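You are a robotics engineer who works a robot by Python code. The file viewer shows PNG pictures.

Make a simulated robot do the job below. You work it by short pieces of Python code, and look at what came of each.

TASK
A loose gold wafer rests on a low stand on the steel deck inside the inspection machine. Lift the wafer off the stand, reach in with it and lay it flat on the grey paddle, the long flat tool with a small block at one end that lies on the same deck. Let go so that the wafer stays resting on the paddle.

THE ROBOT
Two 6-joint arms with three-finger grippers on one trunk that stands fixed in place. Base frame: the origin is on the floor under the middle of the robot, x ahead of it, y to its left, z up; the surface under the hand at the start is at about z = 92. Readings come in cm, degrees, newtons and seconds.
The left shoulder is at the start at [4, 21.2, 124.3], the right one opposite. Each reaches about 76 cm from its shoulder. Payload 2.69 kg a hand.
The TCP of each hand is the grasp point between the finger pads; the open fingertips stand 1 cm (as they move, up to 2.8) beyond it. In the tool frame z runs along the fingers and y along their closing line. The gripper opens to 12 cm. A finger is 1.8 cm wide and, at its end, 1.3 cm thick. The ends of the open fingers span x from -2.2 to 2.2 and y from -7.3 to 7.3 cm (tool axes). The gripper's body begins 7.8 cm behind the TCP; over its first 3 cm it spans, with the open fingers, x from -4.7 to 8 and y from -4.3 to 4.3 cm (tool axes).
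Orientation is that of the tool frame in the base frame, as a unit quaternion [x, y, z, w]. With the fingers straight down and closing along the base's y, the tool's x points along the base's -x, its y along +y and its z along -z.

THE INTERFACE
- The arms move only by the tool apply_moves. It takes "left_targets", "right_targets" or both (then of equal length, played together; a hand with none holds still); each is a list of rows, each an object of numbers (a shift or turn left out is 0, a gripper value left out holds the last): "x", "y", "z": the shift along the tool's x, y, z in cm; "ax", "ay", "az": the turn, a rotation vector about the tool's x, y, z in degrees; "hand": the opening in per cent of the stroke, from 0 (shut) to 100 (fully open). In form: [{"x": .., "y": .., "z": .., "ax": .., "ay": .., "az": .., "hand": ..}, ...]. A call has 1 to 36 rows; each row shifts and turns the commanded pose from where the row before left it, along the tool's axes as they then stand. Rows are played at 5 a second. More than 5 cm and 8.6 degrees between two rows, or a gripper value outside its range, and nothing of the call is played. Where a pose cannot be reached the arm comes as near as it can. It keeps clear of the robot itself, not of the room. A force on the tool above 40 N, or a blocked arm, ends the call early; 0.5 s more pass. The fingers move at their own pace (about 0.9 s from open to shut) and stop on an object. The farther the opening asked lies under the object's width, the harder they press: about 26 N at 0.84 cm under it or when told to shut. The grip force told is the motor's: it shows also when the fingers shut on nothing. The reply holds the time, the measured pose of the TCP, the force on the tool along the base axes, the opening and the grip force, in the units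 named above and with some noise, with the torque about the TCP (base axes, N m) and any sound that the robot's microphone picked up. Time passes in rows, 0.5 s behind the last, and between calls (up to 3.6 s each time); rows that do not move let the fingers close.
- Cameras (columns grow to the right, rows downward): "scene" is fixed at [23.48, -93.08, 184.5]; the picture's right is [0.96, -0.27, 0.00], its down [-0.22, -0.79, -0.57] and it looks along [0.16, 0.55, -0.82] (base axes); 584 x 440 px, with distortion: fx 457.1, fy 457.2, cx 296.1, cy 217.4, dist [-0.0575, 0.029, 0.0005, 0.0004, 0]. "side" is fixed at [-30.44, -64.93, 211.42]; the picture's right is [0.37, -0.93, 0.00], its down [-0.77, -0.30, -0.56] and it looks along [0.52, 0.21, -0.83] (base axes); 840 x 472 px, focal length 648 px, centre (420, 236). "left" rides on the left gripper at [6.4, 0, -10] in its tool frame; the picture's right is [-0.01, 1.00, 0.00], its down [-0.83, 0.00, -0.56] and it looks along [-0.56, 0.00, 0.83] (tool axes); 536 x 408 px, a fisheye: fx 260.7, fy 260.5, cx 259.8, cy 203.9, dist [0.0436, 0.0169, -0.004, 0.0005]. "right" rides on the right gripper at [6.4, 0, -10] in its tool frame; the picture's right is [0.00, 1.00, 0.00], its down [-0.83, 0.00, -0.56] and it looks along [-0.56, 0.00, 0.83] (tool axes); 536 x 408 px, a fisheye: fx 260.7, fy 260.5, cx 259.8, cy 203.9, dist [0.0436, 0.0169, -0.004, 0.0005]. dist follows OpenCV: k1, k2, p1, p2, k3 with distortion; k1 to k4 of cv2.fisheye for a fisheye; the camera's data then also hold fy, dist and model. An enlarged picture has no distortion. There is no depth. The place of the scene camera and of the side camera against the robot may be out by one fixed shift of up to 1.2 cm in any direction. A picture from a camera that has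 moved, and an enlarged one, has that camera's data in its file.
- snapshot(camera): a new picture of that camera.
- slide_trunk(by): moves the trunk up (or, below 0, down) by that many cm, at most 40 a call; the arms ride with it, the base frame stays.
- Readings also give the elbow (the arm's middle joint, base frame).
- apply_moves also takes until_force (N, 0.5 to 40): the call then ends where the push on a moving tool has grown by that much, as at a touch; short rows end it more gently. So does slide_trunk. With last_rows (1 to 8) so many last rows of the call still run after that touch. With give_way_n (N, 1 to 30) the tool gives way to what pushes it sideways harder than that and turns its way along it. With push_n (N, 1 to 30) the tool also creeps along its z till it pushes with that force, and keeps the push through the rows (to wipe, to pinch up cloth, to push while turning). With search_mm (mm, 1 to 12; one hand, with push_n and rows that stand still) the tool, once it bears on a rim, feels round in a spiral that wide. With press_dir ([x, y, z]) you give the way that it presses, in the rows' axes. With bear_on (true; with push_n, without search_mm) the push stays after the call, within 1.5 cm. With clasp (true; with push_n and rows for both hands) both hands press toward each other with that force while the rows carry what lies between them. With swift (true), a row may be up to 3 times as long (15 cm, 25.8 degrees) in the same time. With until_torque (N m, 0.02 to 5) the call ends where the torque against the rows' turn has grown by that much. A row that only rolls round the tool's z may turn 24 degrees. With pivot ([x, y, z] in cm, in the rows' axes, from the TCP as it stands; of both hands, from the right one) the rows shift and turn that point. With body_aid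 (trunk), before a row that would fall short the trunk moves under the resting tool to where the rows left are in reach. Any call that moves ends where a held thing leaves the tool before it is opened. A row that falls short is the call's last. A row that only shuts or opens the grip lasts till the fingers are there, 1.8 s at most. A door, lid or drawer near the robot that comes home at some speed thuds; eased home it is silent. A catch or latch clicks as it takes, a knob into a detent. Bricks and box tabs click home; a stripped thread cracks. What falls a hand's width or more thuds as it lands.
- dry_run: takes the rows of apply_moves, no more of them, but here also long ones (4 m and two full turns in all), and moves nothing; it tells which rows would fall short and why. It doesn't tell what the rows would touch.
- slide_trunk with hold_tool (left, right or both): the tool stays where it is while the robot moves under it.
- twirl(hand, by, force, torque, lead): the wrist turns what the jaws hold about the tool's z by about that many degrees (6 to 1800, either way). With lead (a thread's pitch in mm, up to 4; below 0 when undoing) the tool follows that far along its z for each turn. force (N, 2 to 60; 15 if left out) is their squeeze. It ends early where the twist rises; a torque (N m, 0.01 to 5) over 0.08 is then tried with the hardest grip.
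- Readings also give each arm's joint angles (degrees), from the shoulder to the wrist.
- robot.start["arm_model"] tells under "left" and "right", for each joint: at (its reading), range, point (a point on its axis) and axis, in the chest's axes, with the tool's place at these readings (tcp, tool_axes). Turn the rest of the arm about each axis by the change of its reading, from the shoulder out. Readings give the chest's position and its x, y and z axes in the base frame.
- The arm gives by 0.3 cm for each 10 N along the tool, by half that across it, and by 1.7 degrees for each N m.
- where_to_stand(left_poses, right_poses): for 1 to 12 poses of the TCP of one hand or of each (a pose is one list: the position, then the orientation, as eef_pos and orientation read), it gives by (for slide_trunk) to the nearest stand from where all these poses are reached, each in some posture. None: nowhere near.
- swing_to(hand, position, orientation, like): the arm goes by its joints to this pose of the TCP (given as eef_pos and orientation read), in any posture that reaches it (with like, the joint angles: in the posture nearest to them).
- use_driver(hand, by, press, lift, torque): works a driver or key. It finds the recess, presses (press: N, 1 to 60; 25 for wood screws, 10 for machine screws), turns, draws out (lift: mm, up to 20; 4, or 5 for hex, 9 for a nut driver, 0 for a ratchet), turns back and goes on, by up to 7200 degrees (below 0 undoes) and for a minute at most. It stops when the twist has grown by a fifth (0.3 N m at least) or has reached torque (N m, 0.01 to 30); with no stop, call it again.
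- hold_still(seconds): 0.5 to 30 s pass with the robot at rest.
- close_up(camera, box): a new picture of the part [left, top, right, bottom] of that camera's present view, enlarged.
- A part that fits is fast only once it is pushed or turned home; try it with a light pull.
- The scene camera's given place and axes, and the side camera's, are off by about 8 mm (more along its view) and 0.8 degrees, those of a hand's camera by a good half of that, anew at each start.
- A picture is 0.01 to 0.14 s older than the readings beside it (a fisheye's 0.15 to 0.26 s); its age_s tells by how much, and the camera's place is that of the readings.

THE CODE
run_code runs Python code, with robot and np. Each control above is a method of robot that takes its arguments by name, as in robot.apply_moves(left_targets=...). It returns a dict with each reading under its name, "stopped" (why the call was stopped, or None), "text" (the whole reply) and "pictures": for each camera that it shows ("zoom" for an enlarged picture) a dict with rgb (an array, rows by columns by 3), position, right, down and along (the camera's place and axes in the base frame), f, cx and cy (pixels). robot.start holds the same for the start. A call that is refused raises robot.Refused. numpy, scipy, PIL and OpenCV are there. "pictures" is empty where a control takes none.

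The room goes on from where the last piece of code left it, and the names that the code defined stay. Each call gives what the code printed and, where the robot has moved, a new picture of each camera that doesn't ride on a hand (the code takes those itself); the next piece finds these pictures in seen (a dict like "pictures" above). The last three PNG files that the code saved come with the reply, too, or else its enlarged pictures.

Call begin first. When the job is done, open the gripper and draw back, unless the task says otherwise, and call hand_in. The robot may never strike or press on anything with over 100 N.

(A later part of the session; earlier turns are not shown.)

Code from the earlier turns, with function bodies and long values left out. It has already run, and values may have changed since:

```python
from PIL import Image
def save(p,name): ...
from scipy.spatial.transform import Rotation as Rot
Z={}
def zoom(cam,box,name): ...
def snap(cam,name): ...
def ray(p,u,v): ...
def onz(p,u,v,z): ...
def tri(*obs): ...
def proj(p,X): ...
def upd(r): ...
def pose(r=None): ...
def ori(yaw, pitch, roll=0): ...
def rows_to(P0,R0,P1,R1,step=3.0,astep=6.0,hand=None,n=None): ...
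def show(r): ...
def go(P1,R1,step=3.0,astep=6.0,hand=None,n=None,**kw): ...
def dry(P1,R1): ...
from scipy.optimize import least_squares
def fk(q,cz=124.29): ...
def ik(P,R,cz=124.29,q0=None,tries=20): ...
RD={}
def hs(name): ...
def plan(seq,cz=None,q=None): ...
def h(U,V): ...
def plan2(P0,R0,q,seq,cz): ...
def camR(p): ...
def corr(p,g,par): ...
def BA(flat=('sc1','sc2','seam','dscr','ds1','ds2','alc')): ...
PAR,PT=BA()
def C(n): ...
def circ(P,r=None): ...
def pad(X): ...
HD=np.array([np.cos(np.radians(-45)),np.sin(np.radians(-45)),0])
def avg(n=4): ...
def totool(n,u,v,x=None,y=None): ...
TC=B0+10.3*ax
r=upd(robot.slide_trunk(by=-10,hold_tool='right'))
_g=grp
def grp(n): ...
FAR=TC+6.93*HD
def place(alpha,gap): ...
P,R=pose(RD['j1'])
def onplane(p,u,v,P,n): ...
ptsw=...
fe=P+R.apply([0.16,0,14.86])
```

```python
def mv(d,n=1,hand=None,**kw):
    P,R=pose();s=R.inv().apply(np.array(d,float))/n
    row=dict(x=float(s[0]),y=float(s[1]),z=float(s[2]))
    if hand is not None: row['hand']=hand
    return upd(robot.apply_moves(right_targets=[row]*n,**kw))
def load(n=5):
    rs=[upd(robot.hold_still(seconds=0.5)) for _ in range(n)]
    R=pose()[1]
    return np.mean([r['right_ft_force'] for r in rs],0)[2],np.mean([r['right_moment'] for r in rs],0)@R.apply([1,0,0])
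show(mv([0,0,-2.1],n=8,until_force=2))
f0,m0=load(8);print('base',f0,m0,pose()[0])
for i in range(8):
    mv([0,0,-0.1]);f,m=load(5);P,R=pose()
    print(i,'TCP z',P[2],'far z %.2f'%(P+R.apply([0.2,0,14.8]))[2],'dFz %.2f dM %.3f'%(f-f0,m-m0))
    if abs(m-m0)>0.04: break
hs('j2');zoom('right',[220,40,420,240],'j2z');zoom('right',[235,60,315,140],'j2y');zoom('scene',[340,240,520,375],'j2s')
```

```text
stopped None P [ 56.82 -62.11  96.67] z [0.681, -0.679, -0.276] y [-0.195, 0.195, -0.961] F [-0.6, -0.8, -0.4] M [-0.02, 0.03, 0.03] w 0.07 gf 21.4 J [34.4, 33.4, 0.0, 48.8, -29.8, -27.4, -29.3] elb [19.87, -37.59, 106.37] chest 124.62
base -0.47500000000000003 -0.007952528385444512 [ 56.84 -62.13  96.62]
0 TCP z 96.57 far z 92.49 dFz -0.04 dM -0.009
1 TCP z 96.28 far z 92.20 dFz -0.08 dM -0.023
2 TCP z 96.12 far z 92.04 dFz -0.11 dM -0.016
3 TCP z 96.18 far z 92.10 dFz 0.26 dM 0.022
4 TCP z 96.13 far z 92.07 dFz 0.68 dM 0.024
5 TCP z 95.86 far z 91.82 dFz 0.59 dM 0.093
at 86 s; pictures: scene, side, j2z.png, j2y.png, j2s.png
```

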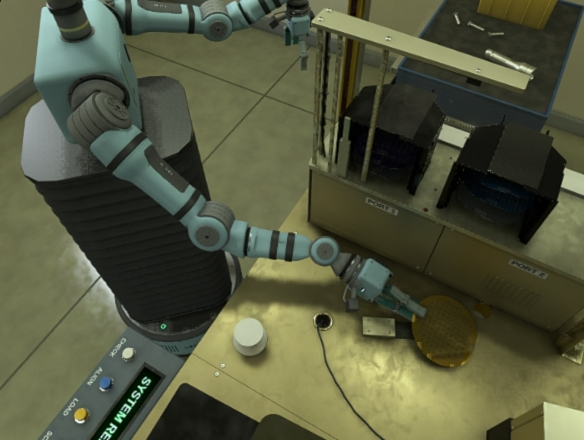

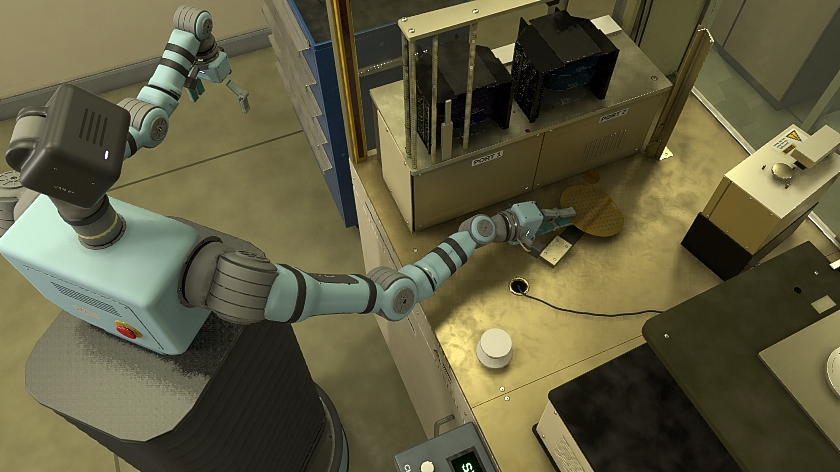

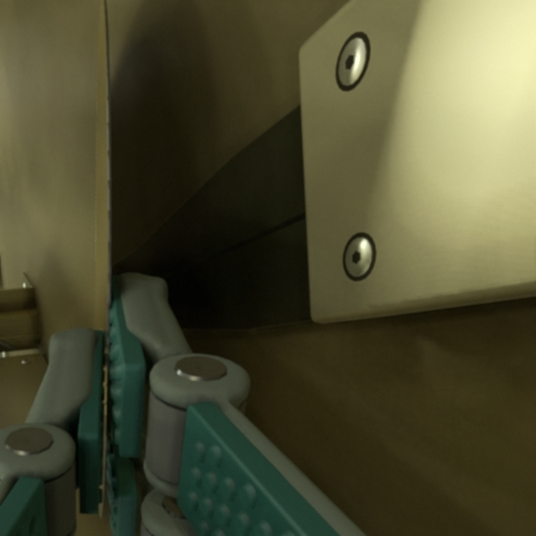

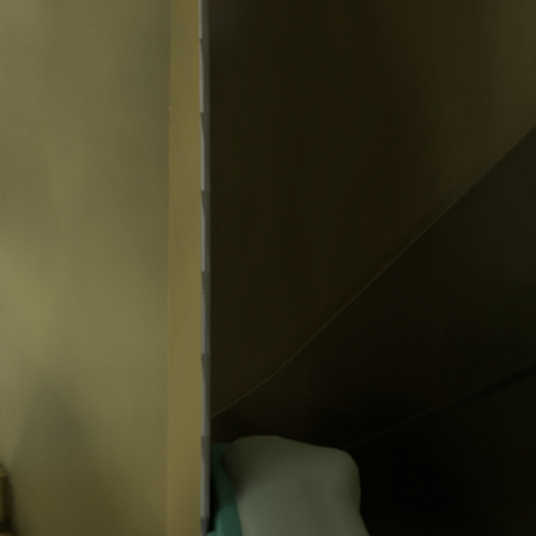

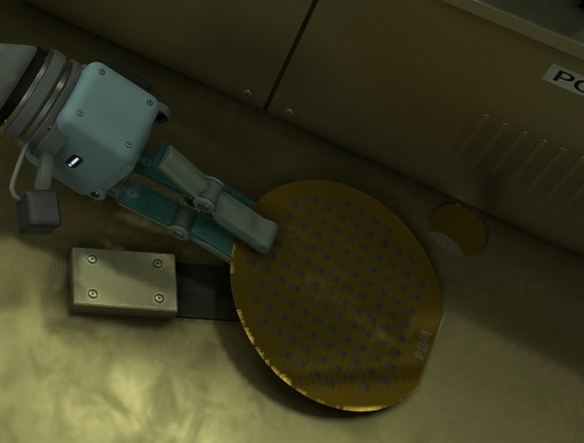

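```python
r=upd(robot.apply_moves(right_targets=[dict(hand=4,y=-0.1),dict(),dict(),dict(hand=8,y=-0.1),dict(),dict(hand=11.5,y=-0.1),dict(),dict(hand=15,y=-0.1),dict(),dict(hand=18.5),dict(),dict()]));show(r);print([l for l in r['text'].split('\n') if 'sound' in l or 'hear' in l]);avg(2)
hs('j3');zoom('right',[220,60,420,260],'j3z');zoom('scene',[340,240,520,375],'j3s');zoom('side',[490,160,660,280],'j3t')
```

```text
stopped stopped in row 3 (right hand): the held thing left the tool; the commanded pose is now the measured one P [ 56.95 -62.22  96.  ] z [0.678, -0.678, -0.282] y [-0.203, 0.196, -0.959] F [0.6, -0.2, 0.5] M [-0.01, 0.0, 0.01] w 0.51 gf 0.5 J [35.2, 32.9, 0.0, 46.1, -31.9, -25.8, -27.8] elb [20.51, -37.35, 106.26] chest 124.62
[]
avg P [ 56.96 -62.21  96.01] sd [0. 0. 0.] yaw -45.00 pitch 16.39 xtilt 0.25 F [0.5 0.  0.2] M [-0.015, -0.015, 0.03] w 0.51 gf 0.0
at 88 s; pictures: scene, side, j3z.png, j3s.png, j3t.png
```

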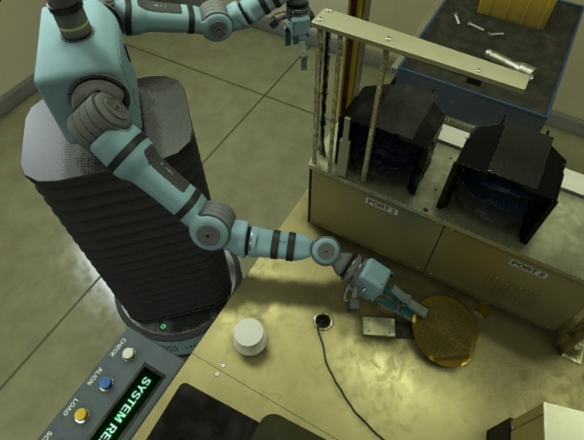

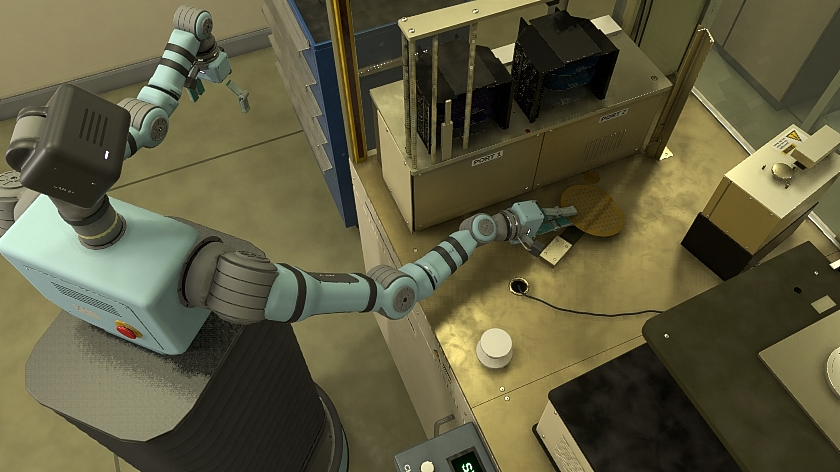

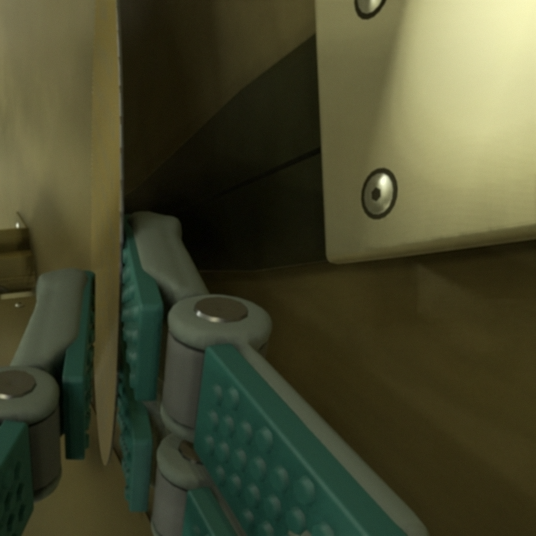

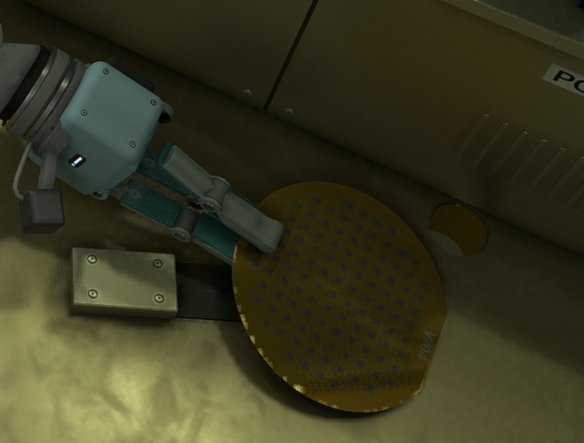

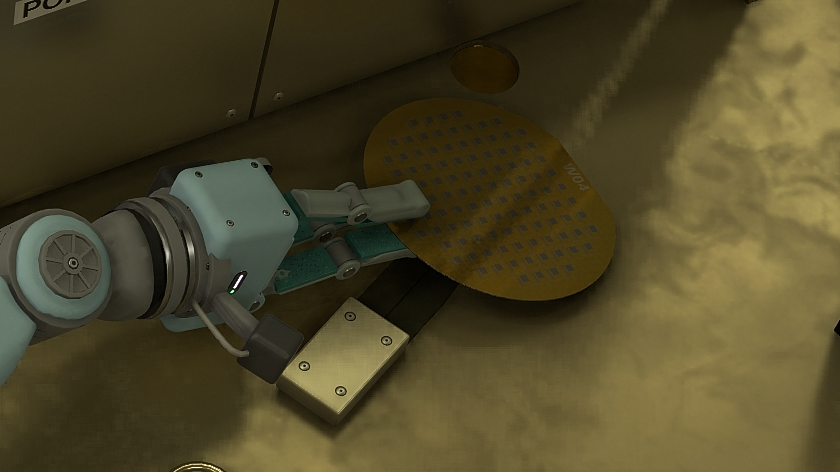

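```python
def snd(r): 
    L=[l for l in r['text'].split('\n') if not l.startswith(('left_','right','chest','trunk','clock'))]
    if L: print(L)
r=upd(robot.apply_moves(right_targets=[dict(hand=8,y=-0.08),dict(),dict(hand=11.5,y=-0.08),dict(),dict(hand=15,y=-0.08),dict(),dict(hand=18.5),dict(),dict()]));show(r);snd(r)
if r['stopped'] is None:
    r=upd(robot.apply_moves(right_targets=[dict(ax=-0.8)]*20,pivot=[0,1.1,0.35]));show(r);snd(r)
avg(2)
hs('j4');zoom('right',[220,60,420,260],'j4z');zoom('scene',[340,240,520,375],'j4s');zoom('side',[490,160,660,280],'j4t')
```

```text
stopped None P [ 56.79 -62.19  96.11] z [0.678, -0.678, -0.282] y [-0.203, 0.196, -0.959] F [-0.3, 0.4, -0.7] M [-0.01, 0.0, 0.01] w 2.18 gf 0.2 J [35.0, 33.2, 0.0, 47.1, -30.5, -26.5, -29.2] elb [20.11, -37.25, 106.21] chest 124.62
stopped None P [ 57.09 -62.52  96.08] z [0.597, -0.596, -0.537] y [-0.384, 0.376, -0.844] F [-0.1, -1.3, -0.7] M [0.02, -0.02, -0.02] w 2.18 gf 0.2 J [44.2, 35.2, 0.0, 43.0, -2.3, -39.9, -58.2] elb [23.12, -38.2, 109.7] chest 124.62
avg P [ 57.08 -62.53  96.09] sd [0. 0. 0.] yaw -44.97 pitch 32.49 xtilt 0.27 F [ 0.2  0.  -0.4] M [-0.025, -0.02, -0.01] w 2.18 gf 0.3
at 97 s; pictures: scene, side, j4z.png, j4s.png, j4t.png
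```

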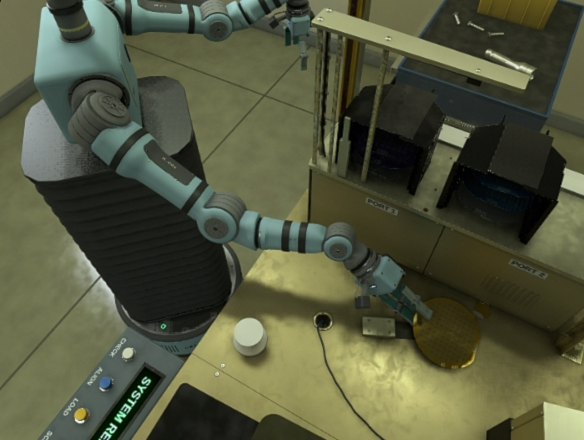

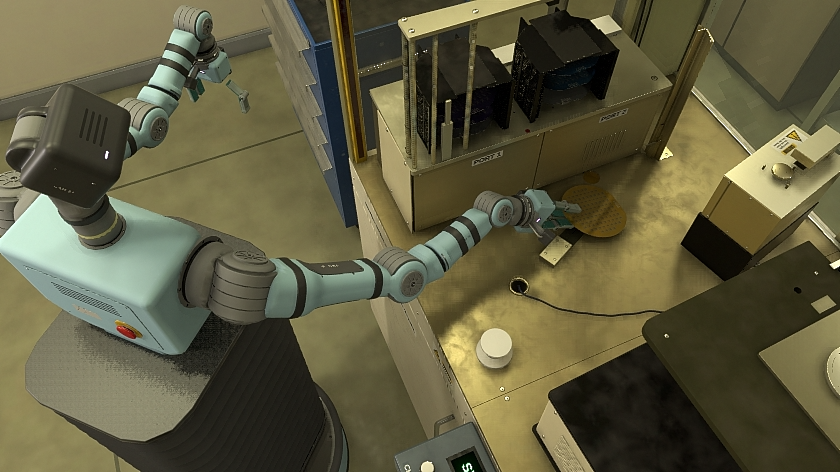

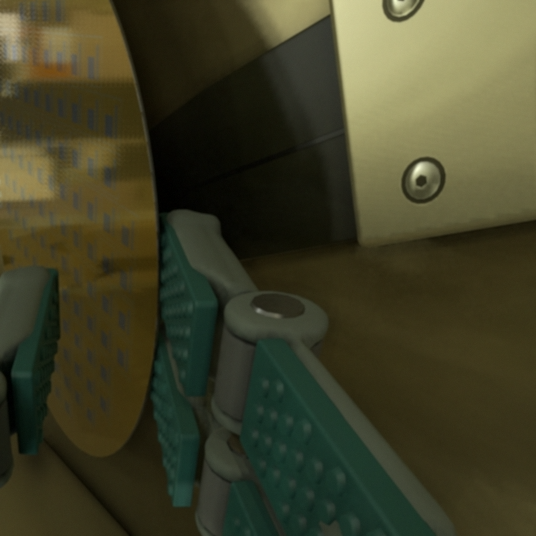

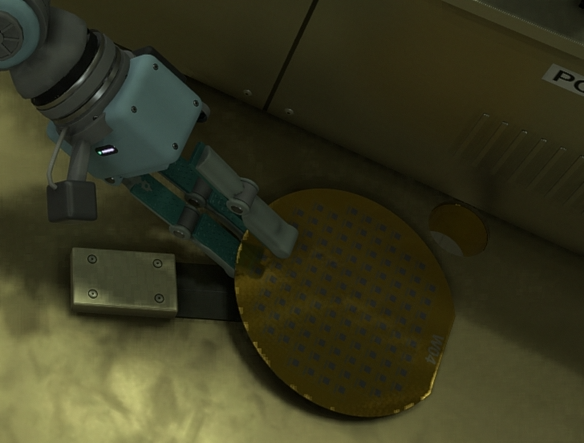

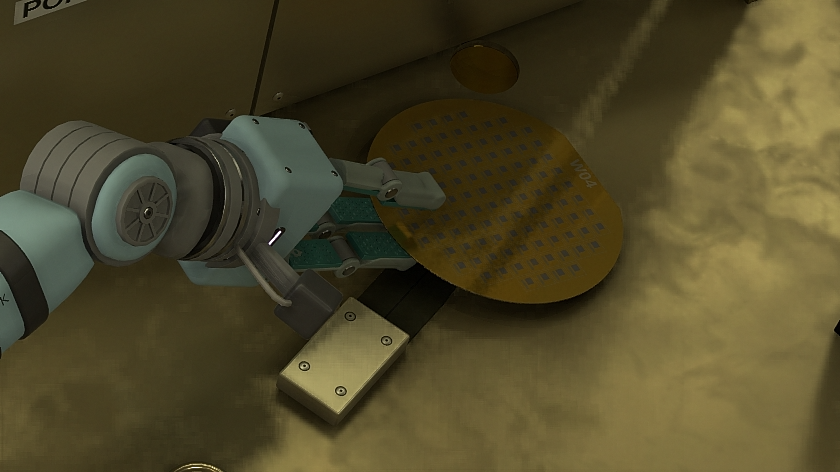

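```python
def fitw(obs,x0=None,prior=None):
    def geo(x):
        n=np.array([x[3],x[4],1.]);n/=np.linalg.norm(n);return x[:3],n
    def res(x):
        c,n=geo(x);out=[]
        for nm,L in obs.items():
            p=C(nm)
            for u,v in L: out.append(np.linalg.norm(onplane(p,u,v,c,n)-c)-7.5)
        return np.array(out)
    s=least_squares(res,np.r_[TC+[0,0,1],0,0] if x0 is None else x0);c,n=geo(s.x)
    print('centre',c,'paddle frame',pad(c),'tilt along heading %.1f, across %.1f'%(np.degrees(np.arcsin(n@HD)),np.degrees(np.arcsin(n@[-HD[1],HD[0],0]))),'res',np.abs(s.fun).max().round(2))
    return c,n
c,n=fitw({'j4s':[(235,285),(330,188),(455,312),(365,417),(275,377),(410,221),(250,230)],'j4t':[(367,160),(455,98),(624,238),(535,303),(440,278)],'j4z':[(113,2),(150,150),(159,250),(152,370),(97,457),(50,412)]})
P,R=pose(RD['j4']);dn=HD-n*(n@HD);dn/=np.linalg.norm(dn)
ne=c-7.5*dn;print('near edge',ne,'in tool',R.inv().apply(ne-P),'far',c+6.93*dn)
print('pad tip',totool('j4z',163,213,x=2.2),'tip back',totool('j4z',218,218,x=2.1))
for k,(u,v) in dict(s2=(423,180),).items(): print(k,onz(C('j4z'),u,v,93.43)-PT[k])
```

```text
centre [ 62.65 -68.05  93.4 ] paddle frame [11.09 -0.38 93.4 ] tilt along heading 9.8, across -0.6 res 0.22
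near edge [ 57.42 -62.83  94.68] in tool [-0.03  0.95  1.14] far [ 67.49 -72.87  92.23]
pad tip [2.2  0.98 1.75] tip back [2.1  2.14 1.79]
s2 [ 0.11 -0.02 -0.  ]
at 97 s; pictures: none, as the robot has not moved
```

```python
r=mv(-0.6*HD+[0,0,-0.35],n=8,until_force=2.5);show(r);snd(r);avg(2)
hs('j5');zoom('right',[220,60,420,260],'j5z');zoom('scene',[340,240,520,375],'j5s');zoom('side',[490,160,660,280],'j5t')
```

```text
stopped None P [ 56.85 -62.1   95.71] z [0.597, -0.596, -0.537] y [-0.384, 0.376, -0.844] F [-0.8, 0.2, 0.2] M [-0.02, 0.02, -0.01] w 2.18 gf 0.1 J [42.2, 35.2, 0.0, 45.4, -2.4, -40.8, -57.0] elb [21.93, -38.27, 108.6] chest 124.62
avg P [ 56.85 -62.11  95.72] sd [0. 0. 0.] yaw -44.97 pitch 32.49 xtilt 0.27 F [-0.15  0.15 -0.1 ] M [-0.03, 0.005, -0.015] w 2.18 gf 0.1
at 101 s; pictures: scene, side, j5z.png, j5s.png, j5t.png
```

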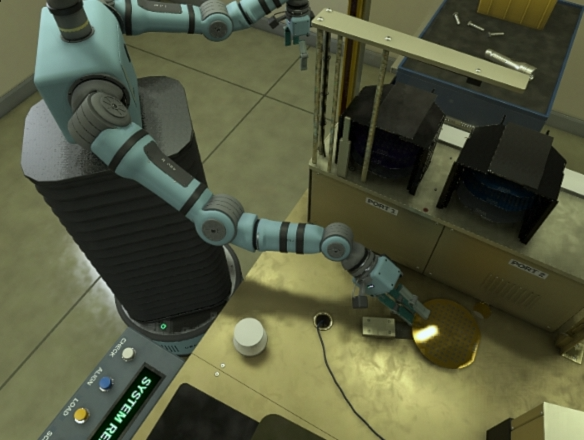

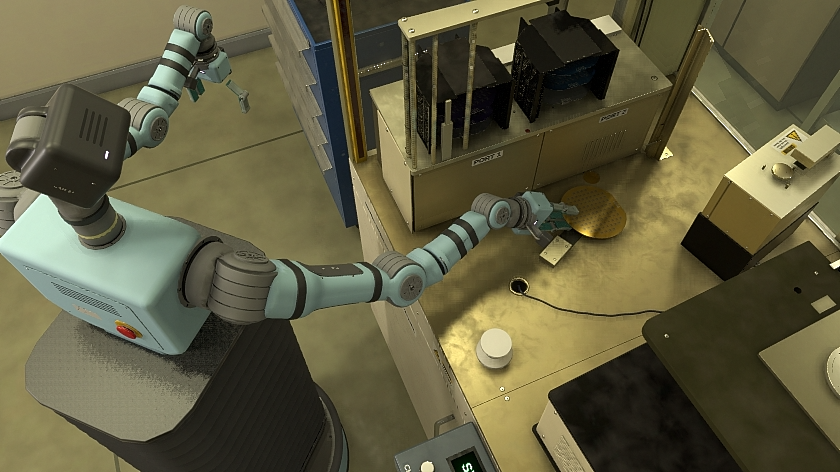

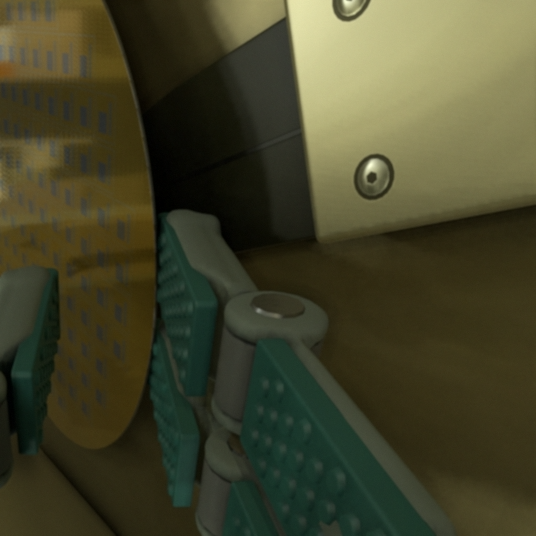

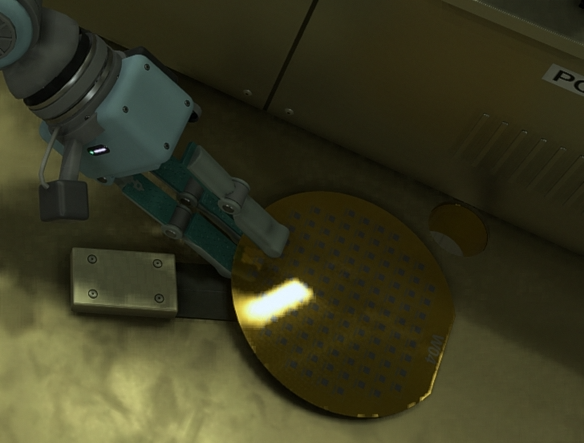

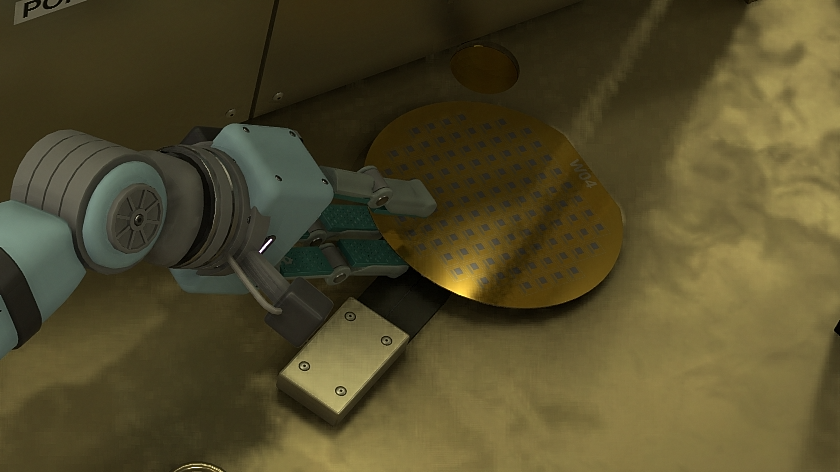

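```python
P,R=pose();piv=np.array([0,1.1,1.6]);R1=R*Rot.from_euler('x',-13.5,degrees=True)
P1=P+R.apply(piv)-0.25*HD+[0,0,-0.2]-R1.apply(piv)
r=go(P1,R1,n=18,until_force=2.5);snd(r);avg(2)
hs('j6');zoom('right',[220,60,420,260],'j6z');zoom('scene',[340,240,520,375],'j6s');zoom('side',[490,160,660,280],'j6t')
```

```text
stopped None P [ 56.81 -62.09  95.65] z [0.491, -0.494, -0.717] y [-0.512, 0.503, -0.697] F [0.0, 0.1, 0.1] M [-0.01, 0.02, -0.01] w 2.18 gf 0.1 J [59.7, 35.0, 0.0, 23.7, 3.7, -45.4, -71.4] elb [26.29, -38.05, 115.25] chest 124.63
avg P [ 56.82 -62.09  95.65] sd [0. 0. 0.] yaw -45.14 pitch 45.84 xtilt 0.32 F [-0.1  -0.05  0.5 ] M [-0.01, 0.01, 0.02] w 2.18 gf 0.1
at 106 s; pictures: scene, side, j6z.png, j6s.png, j6t.png
```

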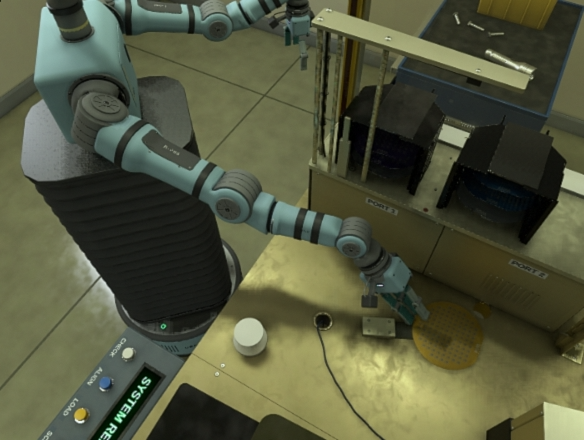

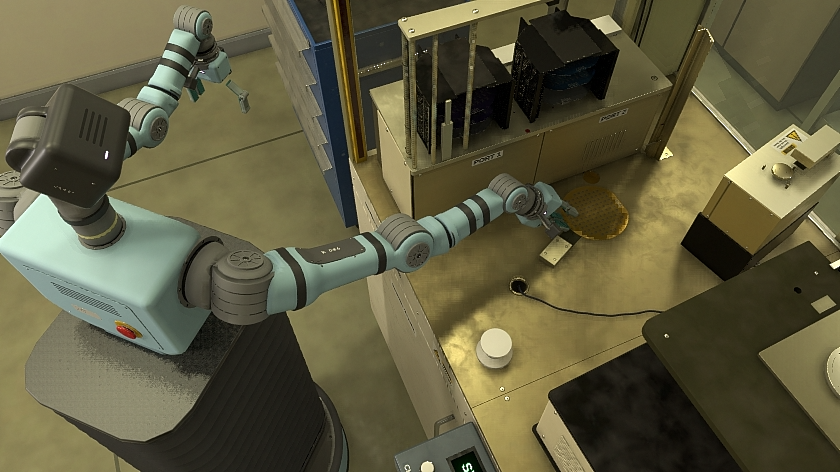

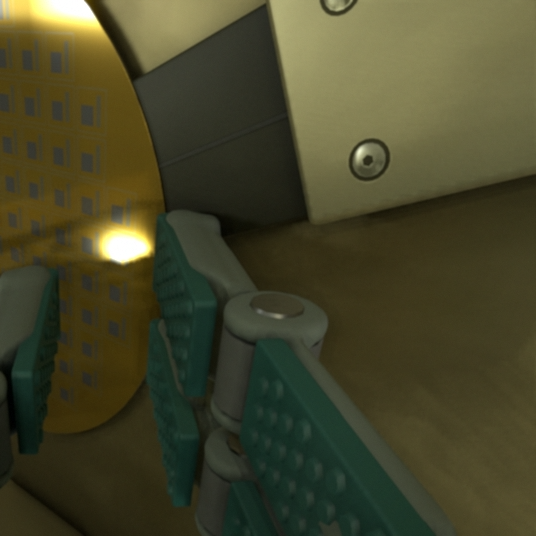

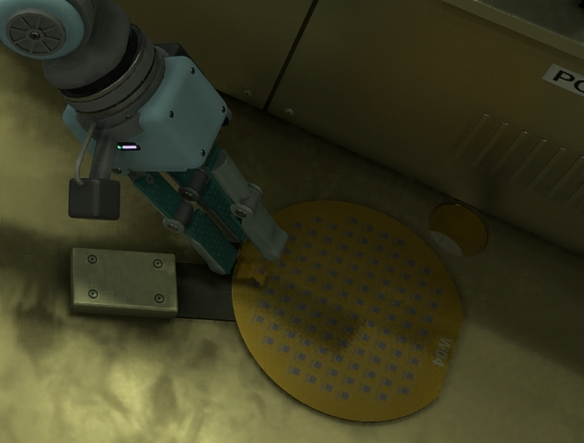

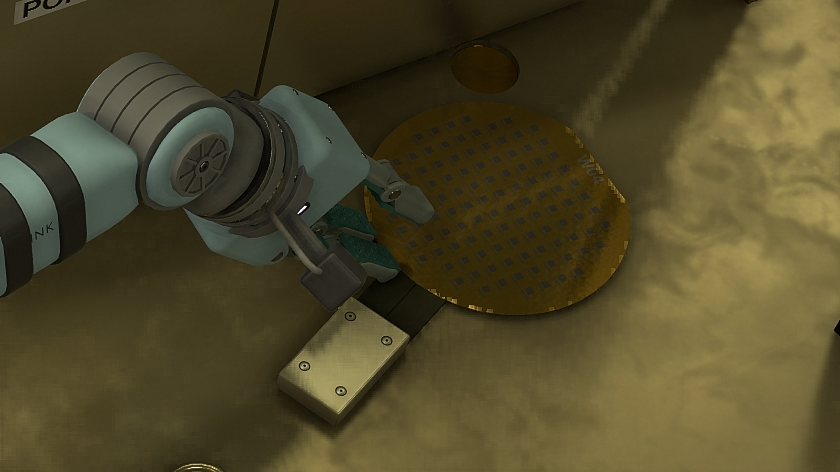

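```python
c,n=fitw({'j6s':[(232,290),(330,200),(464,310),(370,422),(277,383),(420,232)],'j6t':[(364,197),(470,101),(631,228),(520,316),(430,291)],'j6z':[(88,2),(135,78),(162,180),(120,412),(70,433)]})
r=upd(robot.apply_moves(right_targets=[dict(z=-0.25)]*4+[dict(z=-0.6)]*8,until_force=3));show(r);snd(r);avg(2)
hs('j7');zoom('right',[150,20,400,270],'j7z');zoom('scene',[340,240,520,375],'j7s');zoom('side',[490,160,660,280],'j7t')
```

```text
centre [ 63.08 -68.23  92.14] paddle frame [11.55 -0.41 92.14] tilt along heading -2.1, across -1.5 res 0.27
stopped None P [ 53.77 -59.15  99.71] z [0.493, -0.496, -0.714] y [-0.508, 0.502, -0.7] F [-0.7, 0.0, 0.1] M [0.02, 0.03, 0.03] w 2.18 gf 0.1 J [41.8, 39.5, 0.0, 63.8, 10.1, -70.4, -62.8] elb [21.14, -39.7, 109.8] chest 124.62
avg P [ 53.8  -59.16  99.68] sd [0.01 0.   0.01] yaw -45.12 pitch 45.72 xtilt 0.42 F [ 0.15 -0.6  -0.1 ] M [-0.025, -0.005, 0.0] w 2.18 gf 0.0
at 111 s; pictures: scene, side, j7z.png, j7s.png, j7t.png
```

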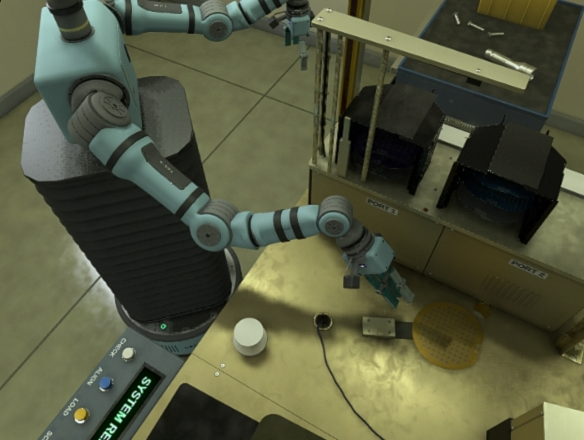

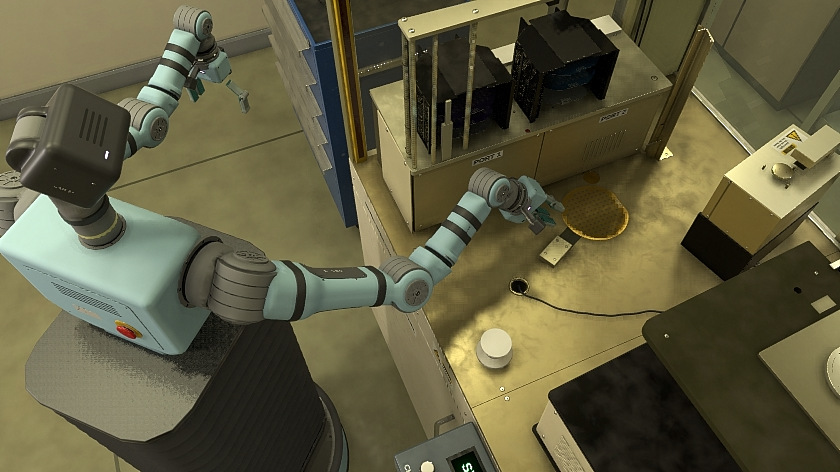

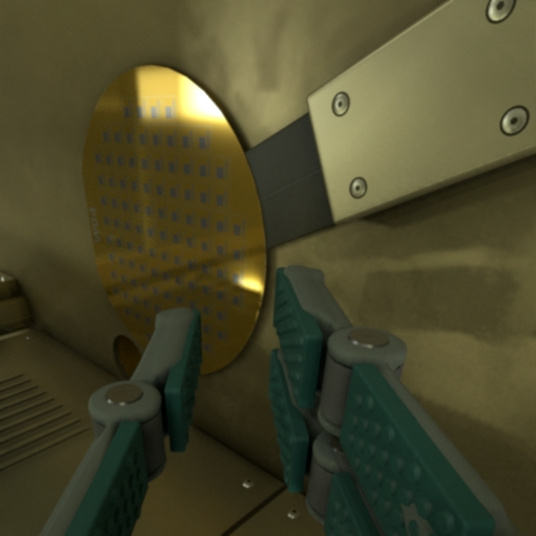

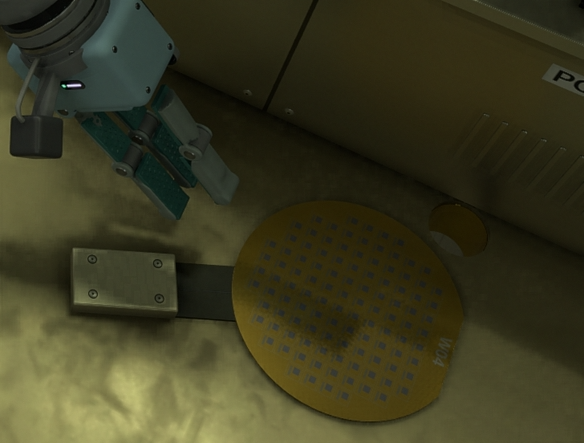

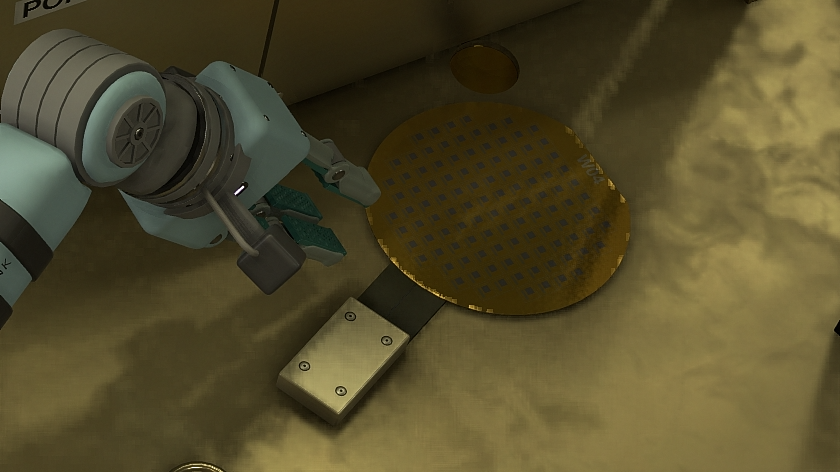

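```python
from scipy.ndimage import map_coordinates,gaussian_filter
def rimpts(nm,c,r=7.5):
    p=C(nm);im=np.asarray(Z[nm]['rgb']).astype(float);g=gaussian_filter((im[...,0]-im[...,2])/(im.sum(2)+10),0.7);L=[]
    for a in np.radians(np.arange(0,360,6)):
        if abs((np.degrees(a)+45+180)%360-180)<32: continue
        rr=np.linspace(r-.7,r+.7,57);uv=proj(p,c+np.outer(rr,[np.cos(a),np.sin(a),0]))
        if uv.min()<2 or uv[:,0].max()>im.shape[1]-3 or uv[:,1].max()>im.shape[0]-3: continue
        v=map_coordinates(g,[uv[:,1],uv[:,0]],order=1);d=-np.gradient(v);i=d.argmax()
        if v[:8].mean()-v[-8:].mean()>0.07 and 6<i<50: L.append(tuple(uv[i]))
    return L
c0=np.array([63.0,-68.2,92.3]);obs={nm:rimpts(nm,c0) for nm in('j7s','j7t','j7z')}
for nm,L in obs.items():
    Pp=np.array([onz(C(nm),u,v,92.3) for u,v in L]);s=least_squares(lambda x:np.linalg.norm(Pp[:,:2]-x[:2],axis=1)-x[2],[63,-68,7.5],loss='cauchy',f_scale=.05)
    print(nm,len(L),s.x,pad([*s.x[:2],92.3]),np.median(np.abs(s.fun)))
print('blade line in j7z',pad(onz(C('j7z'),263,195,92.2)),pad(onz(C('j7z'),320,168,92.2)))
plan([([42,-50,103],ori(-45,20,90)),([22,-44,101],ori(-55,3,90))])
```

```text
j7s 50 [ 62.9  -68.26   7.57] [11.39 -0.49 92.3 ] 0.022339198370315394
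j7t 48 [ 62.93 -68.24   7.57] [11.41 -0.47 92.3 ] 0.040829254589755504
j7z 34 [ 62.6  -68.09   7.46] [11.05 -0.44 92.3 ] 0.03268043213211769
blade line in j7z [ 3.46 -0.2  92.2 ] [ 0.65 -0.13 92.2 ]
[ 42. -50. 103.] q [ -5.  49.   0. 123. -13. -78. -23.] emax 0.0 jump 13 elb [  5. -43. 105.] wr [ 27. -35. 111.]
[ 22. -44. 101.] q [-47.  23.   0. 141. -71. -73.  -3.] emax 0.0 jump 7 elb [-14. -32. 104.] wr [  9. -26. 102.]
at 111 s; pictures: none, as the robot has not moved
```

```python
go([44,-53,105],ori(-45,22,90),step=1.5,astep=3,hand=35)
r=upd(robot.slide_trunk(by=9.6,hold_tool='right'));show(r)
plan([([28,-50,105],ori(-52,8,90)),([14,-47,103],ori(-55,2,90)),([13.5,-47,95.2],ori(-55,0,90))])
go([28,-50,105],ori(-52,8,90),step=2,astep=3)
go([14,-47,103],ori(-55,2,90),step=2,astep=3)
r=go([13.5,-47,95.2],ori(-55,0,90),step=1,astep=3,until_force=4)
hs('k1');uv=proj(Z['k1'],[63,-68.2,92.3])[0];print(uv)
p=zoom('right',[int(uv[0])-42,int(uv[1])-42,int(uv[0])+42,int(uv[1])+42],'k1z')
im=np.asarray(p['rgb']).astype(float);im=np.clip(im*1.8,0,255).astype(np.uint8)
Image.fromarray(im).rotate(-90).resize((1072,1072),Image.BICUBIC).save('k1r.png')
```

```text
stopped None P [ 44.06 -52.94 105.13] z [0.655, -0.653, -0.381] y [-0.268, 0.27, -0.925] F [-0.5, -0.5, 0.1] M [0.02, -0.01, 0.02] w 4.15 gf 0.0 J [1.7, 56.0, 0.0, 117.0, -2.0, -76.9, -23.9] elb [7.28, -45.36, 107.97] chest 124.62
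stopped None P [ 44.03 -53.03 105.09] z [0.658, -0.653, -0.374] y [-0.263, 0.267, -0.927] F [0.5, 0.6, 0.8] M [-0.02, 0.01, 0.0] w 4.15 gf 0.2 J [-3.2, 41.9, 0.0, 104.5, -17.4, -61.1, -22.4] elb [5.6, -40.66, 112.33] chest 134.19
[ 28. -50. 105.] q [-37.  39.   0. 123. -54. -72.   8.] emax 0.0 jump 5 elb [ -8. -40. 114.] wr [ 15. -33. 108.]
[ 14. -47. 103.] q [-59.  24.   0. 121. -86. -71.  31.] emax 0.0 jump 5 elb [-18. -33. 118.] wr [  1. -29. 104.]
[ 13.5 -47.   95.2] q [ -48.   15.    0.   96. -100.  -66.   47.] emax 0.0 jump 9 elb [-15. -29. 113.] wr [  1. -29.  95.]
stopped None P [ 28.17 -49.83 105.08] z [0.603, -0.785, -0.142] y [-0.089, 0.111, -0.99] F [0.1, 1.0, -0.5] M [-0.01, 0.03, 0.01] w 4.15 gf 0.0 J [-36.7, 38.6, 0.0, 123.8, -53.7, -72.1, 6.2] elb [-7.17, -39.56, 114.18] chest 134.18
stopped None P [ 13.85 -47.11 103.  ] z [0.575, -0.817, -0.037] y [-0.018, 0.033, -0.999] F [0.3, -0.2, 0.3] M [0.02, -0.02, 0.01] w 4.15 gf 0.0 J [-59.6, 23.9, 0.0, 120.7, -85.5, -70.5, 31.8] elb [-17.79, -32.89, 118.08] chest 134.18
stopped None P [ 13.49 -47.11  95.2 ] z [0.576, -0.818, -0.001] y [-0.004, -0.001, -1.0] F [-0.3, 0.6, -0.3] M [-0.03, -0.02, -0.04] w 4.15 gf 0.0 J [-48.0, 15.4, 0.0, 96.1, -99.7, -66.0, 46.9] elb [-15.4, -29.03, 113.47] chest 134.18
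[269.57 195.18]
at 124 s; pictures: scene, side, k1.png, k1z.png, k1r.png
```

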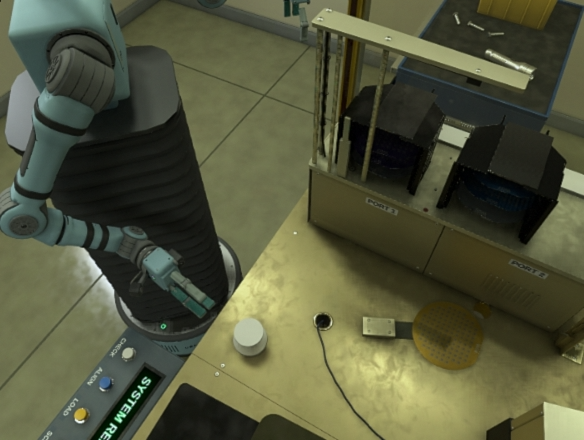

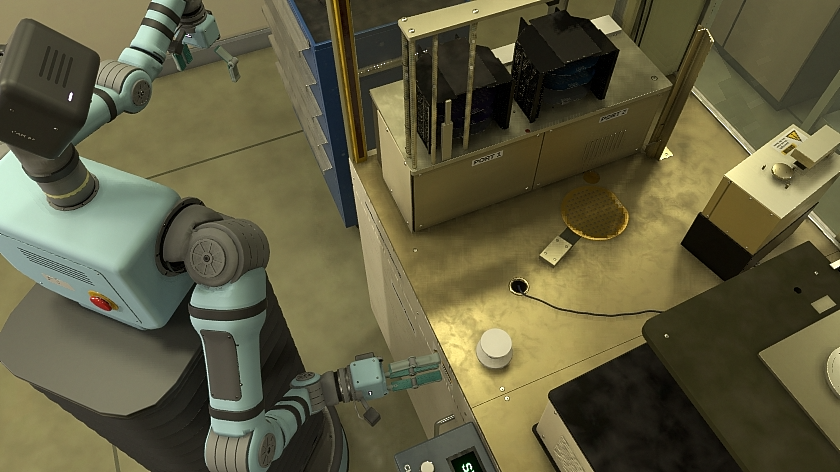

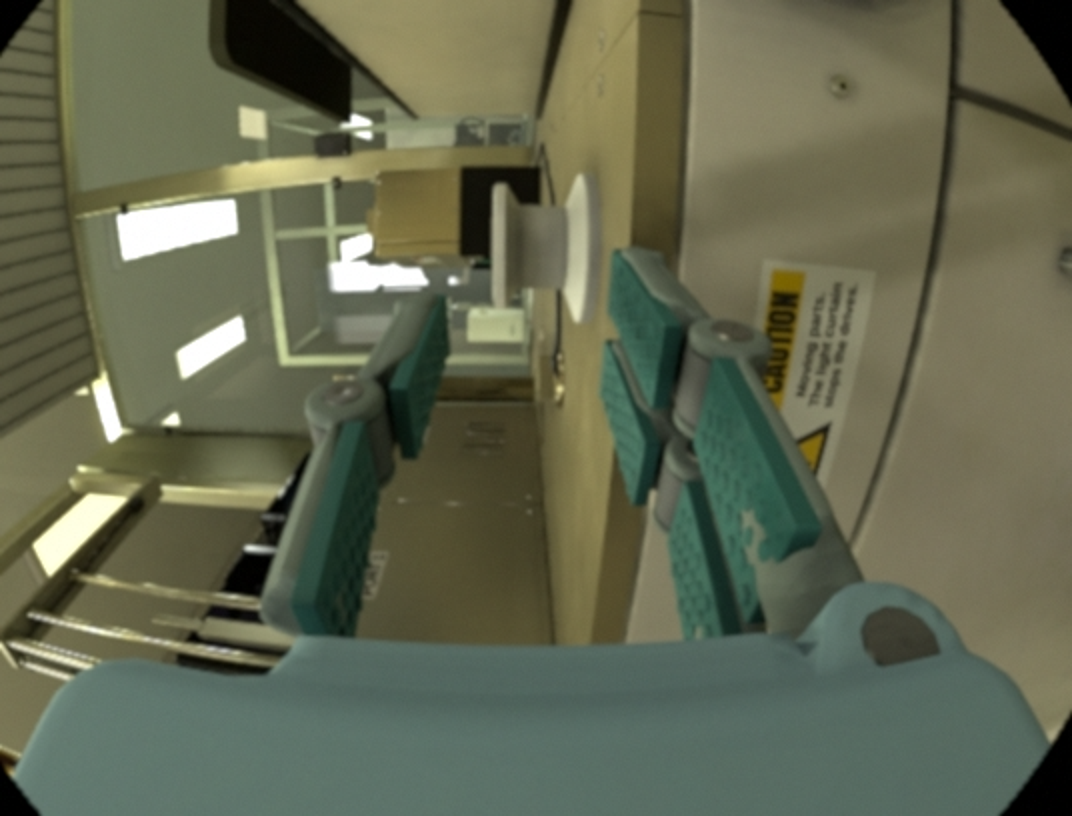

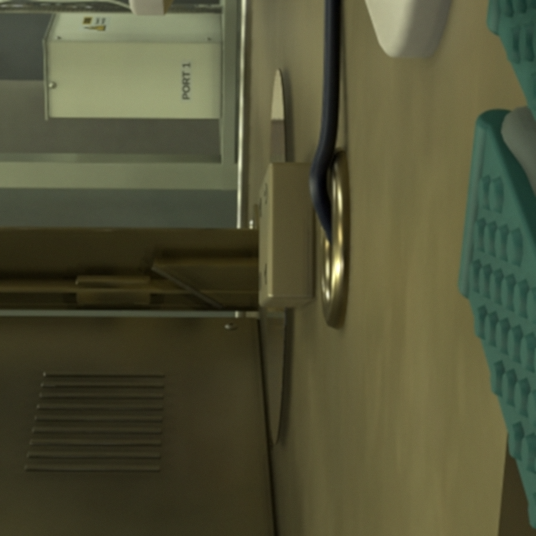

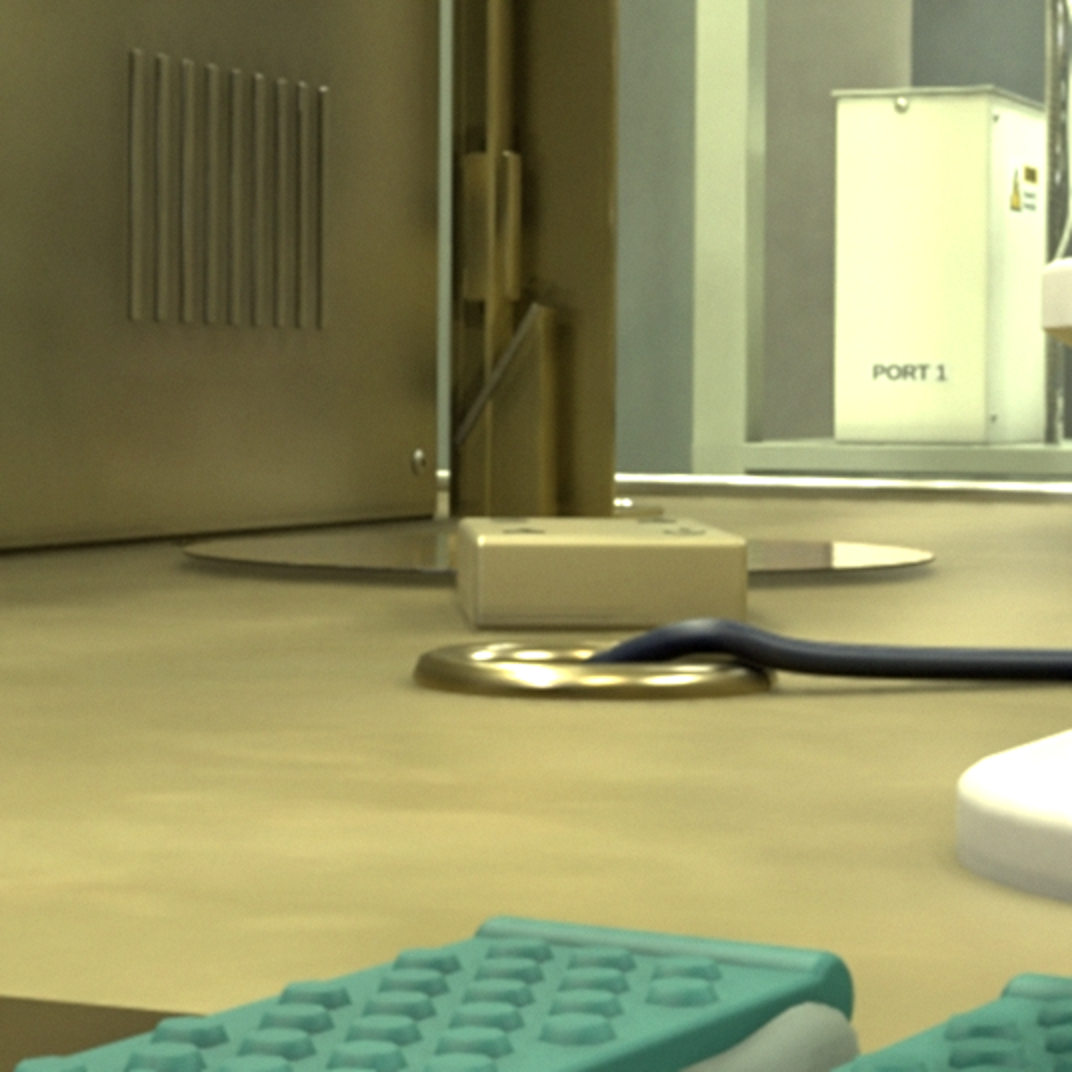

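```python
go([15,-47,108],ori(-55,3,90),step=1.5,astep=3)
r=upd(robot.apply_moves(right_targets=[dict(hand=100)]));show(r)
upd(robot.hold_still(seconds=3))
zoom('scene',[340,240,520,375],'k2s');zoom('side',[490,160,660,280],'k2t')
for nm in('k2s','k2t'):
    Pp=np.array([onz(C(nm),u,v,92.3) for u,v in rimpts(nm,c0)]);s=least_squares(lambda x:np.linalg.norm(Pp[:,:2]-x[:2],axis=1)-x[2],[63,-68,7.5],loss='cauchy',f_scale=.05)
    print(nm,s.x,pad([*s.x[:2],92.3]))
print('paddle screws expected',proj(C('k2s'),np.array([PT[k] for k in('s1','s2','s3','s4')])))
```

```text
stopped None P [ 15.03 -46.82 107.85] z [0.573, -0.818, -0.057] y [-0.034, 0.046, -0.998] F [1.0, 0.1, -0.4] M [-0.02, -0.04, -0.02] w 4.15 gf 0.0 J [-64.1, 31.5, 0.0, 134.5, -77.2, -78.0, 22.1] elb [-17.31, -36.41, 120.96] chest 134.18
stopped None P [ 15.05 -46.81 107.81] z [0.572, -0.818, -0.053] y [-0.032, 0.042, -0.999] F [1.5, -0.2, 1.0] M [0.02, 0.04, -0.01] w 12.0 gf 0.2 J [-63.8, 31.2, 0.0, 134.2, -77.5, -77.8, 22.1] elb [-16.99, -36.46, 120.67] chest 134.18
k2s [ 62.89 -68.28   7.54] [11.39 -0.52 92.3 ]
k2t [ 62.96 -68.24   7.59] [11.44 -0.45 92.3 ]
paddle screws expected [[ 91.83 258.6 ]
 [157.18 263.18]
 [158.73 298.11]
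 [ 92.63 293.44]]
at 130 s; pictures: scene, side, k2s.png, k2t.png
```

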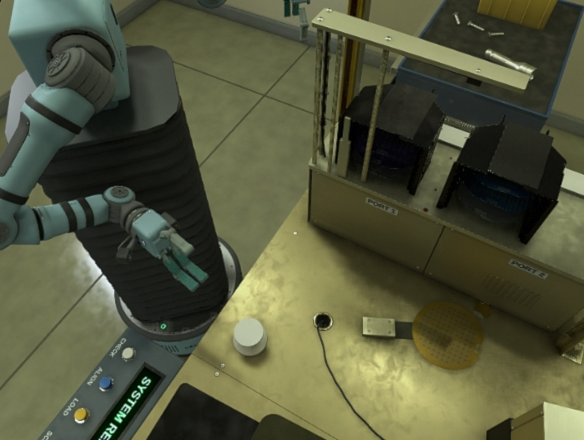

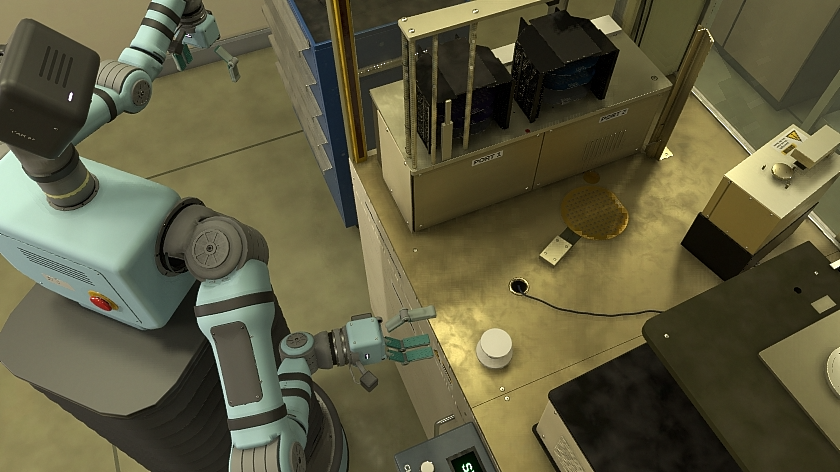

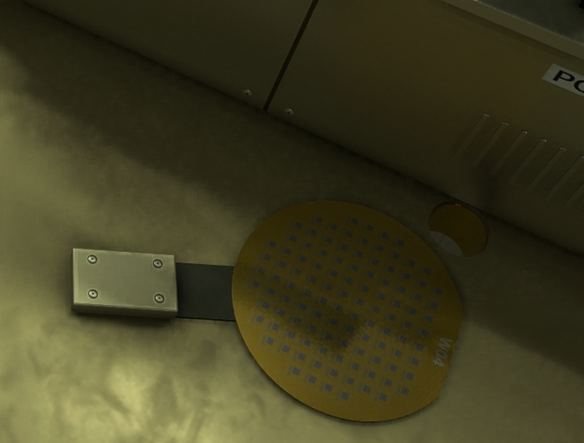

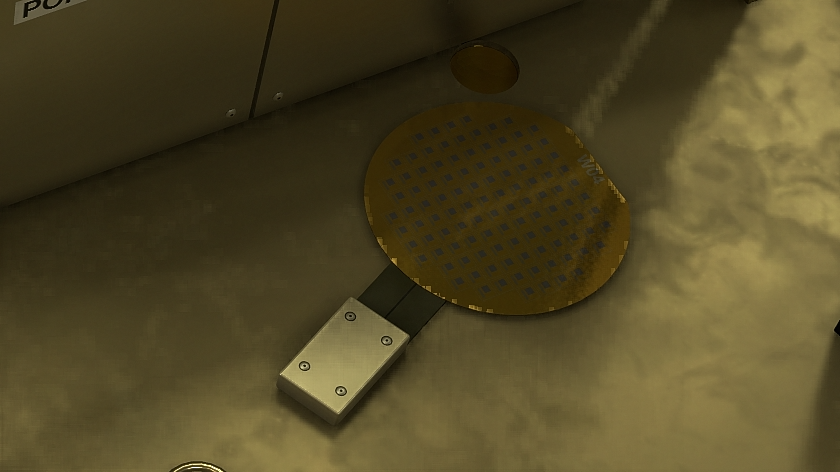

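Request:
hand_in()

```text
Handed in.
```

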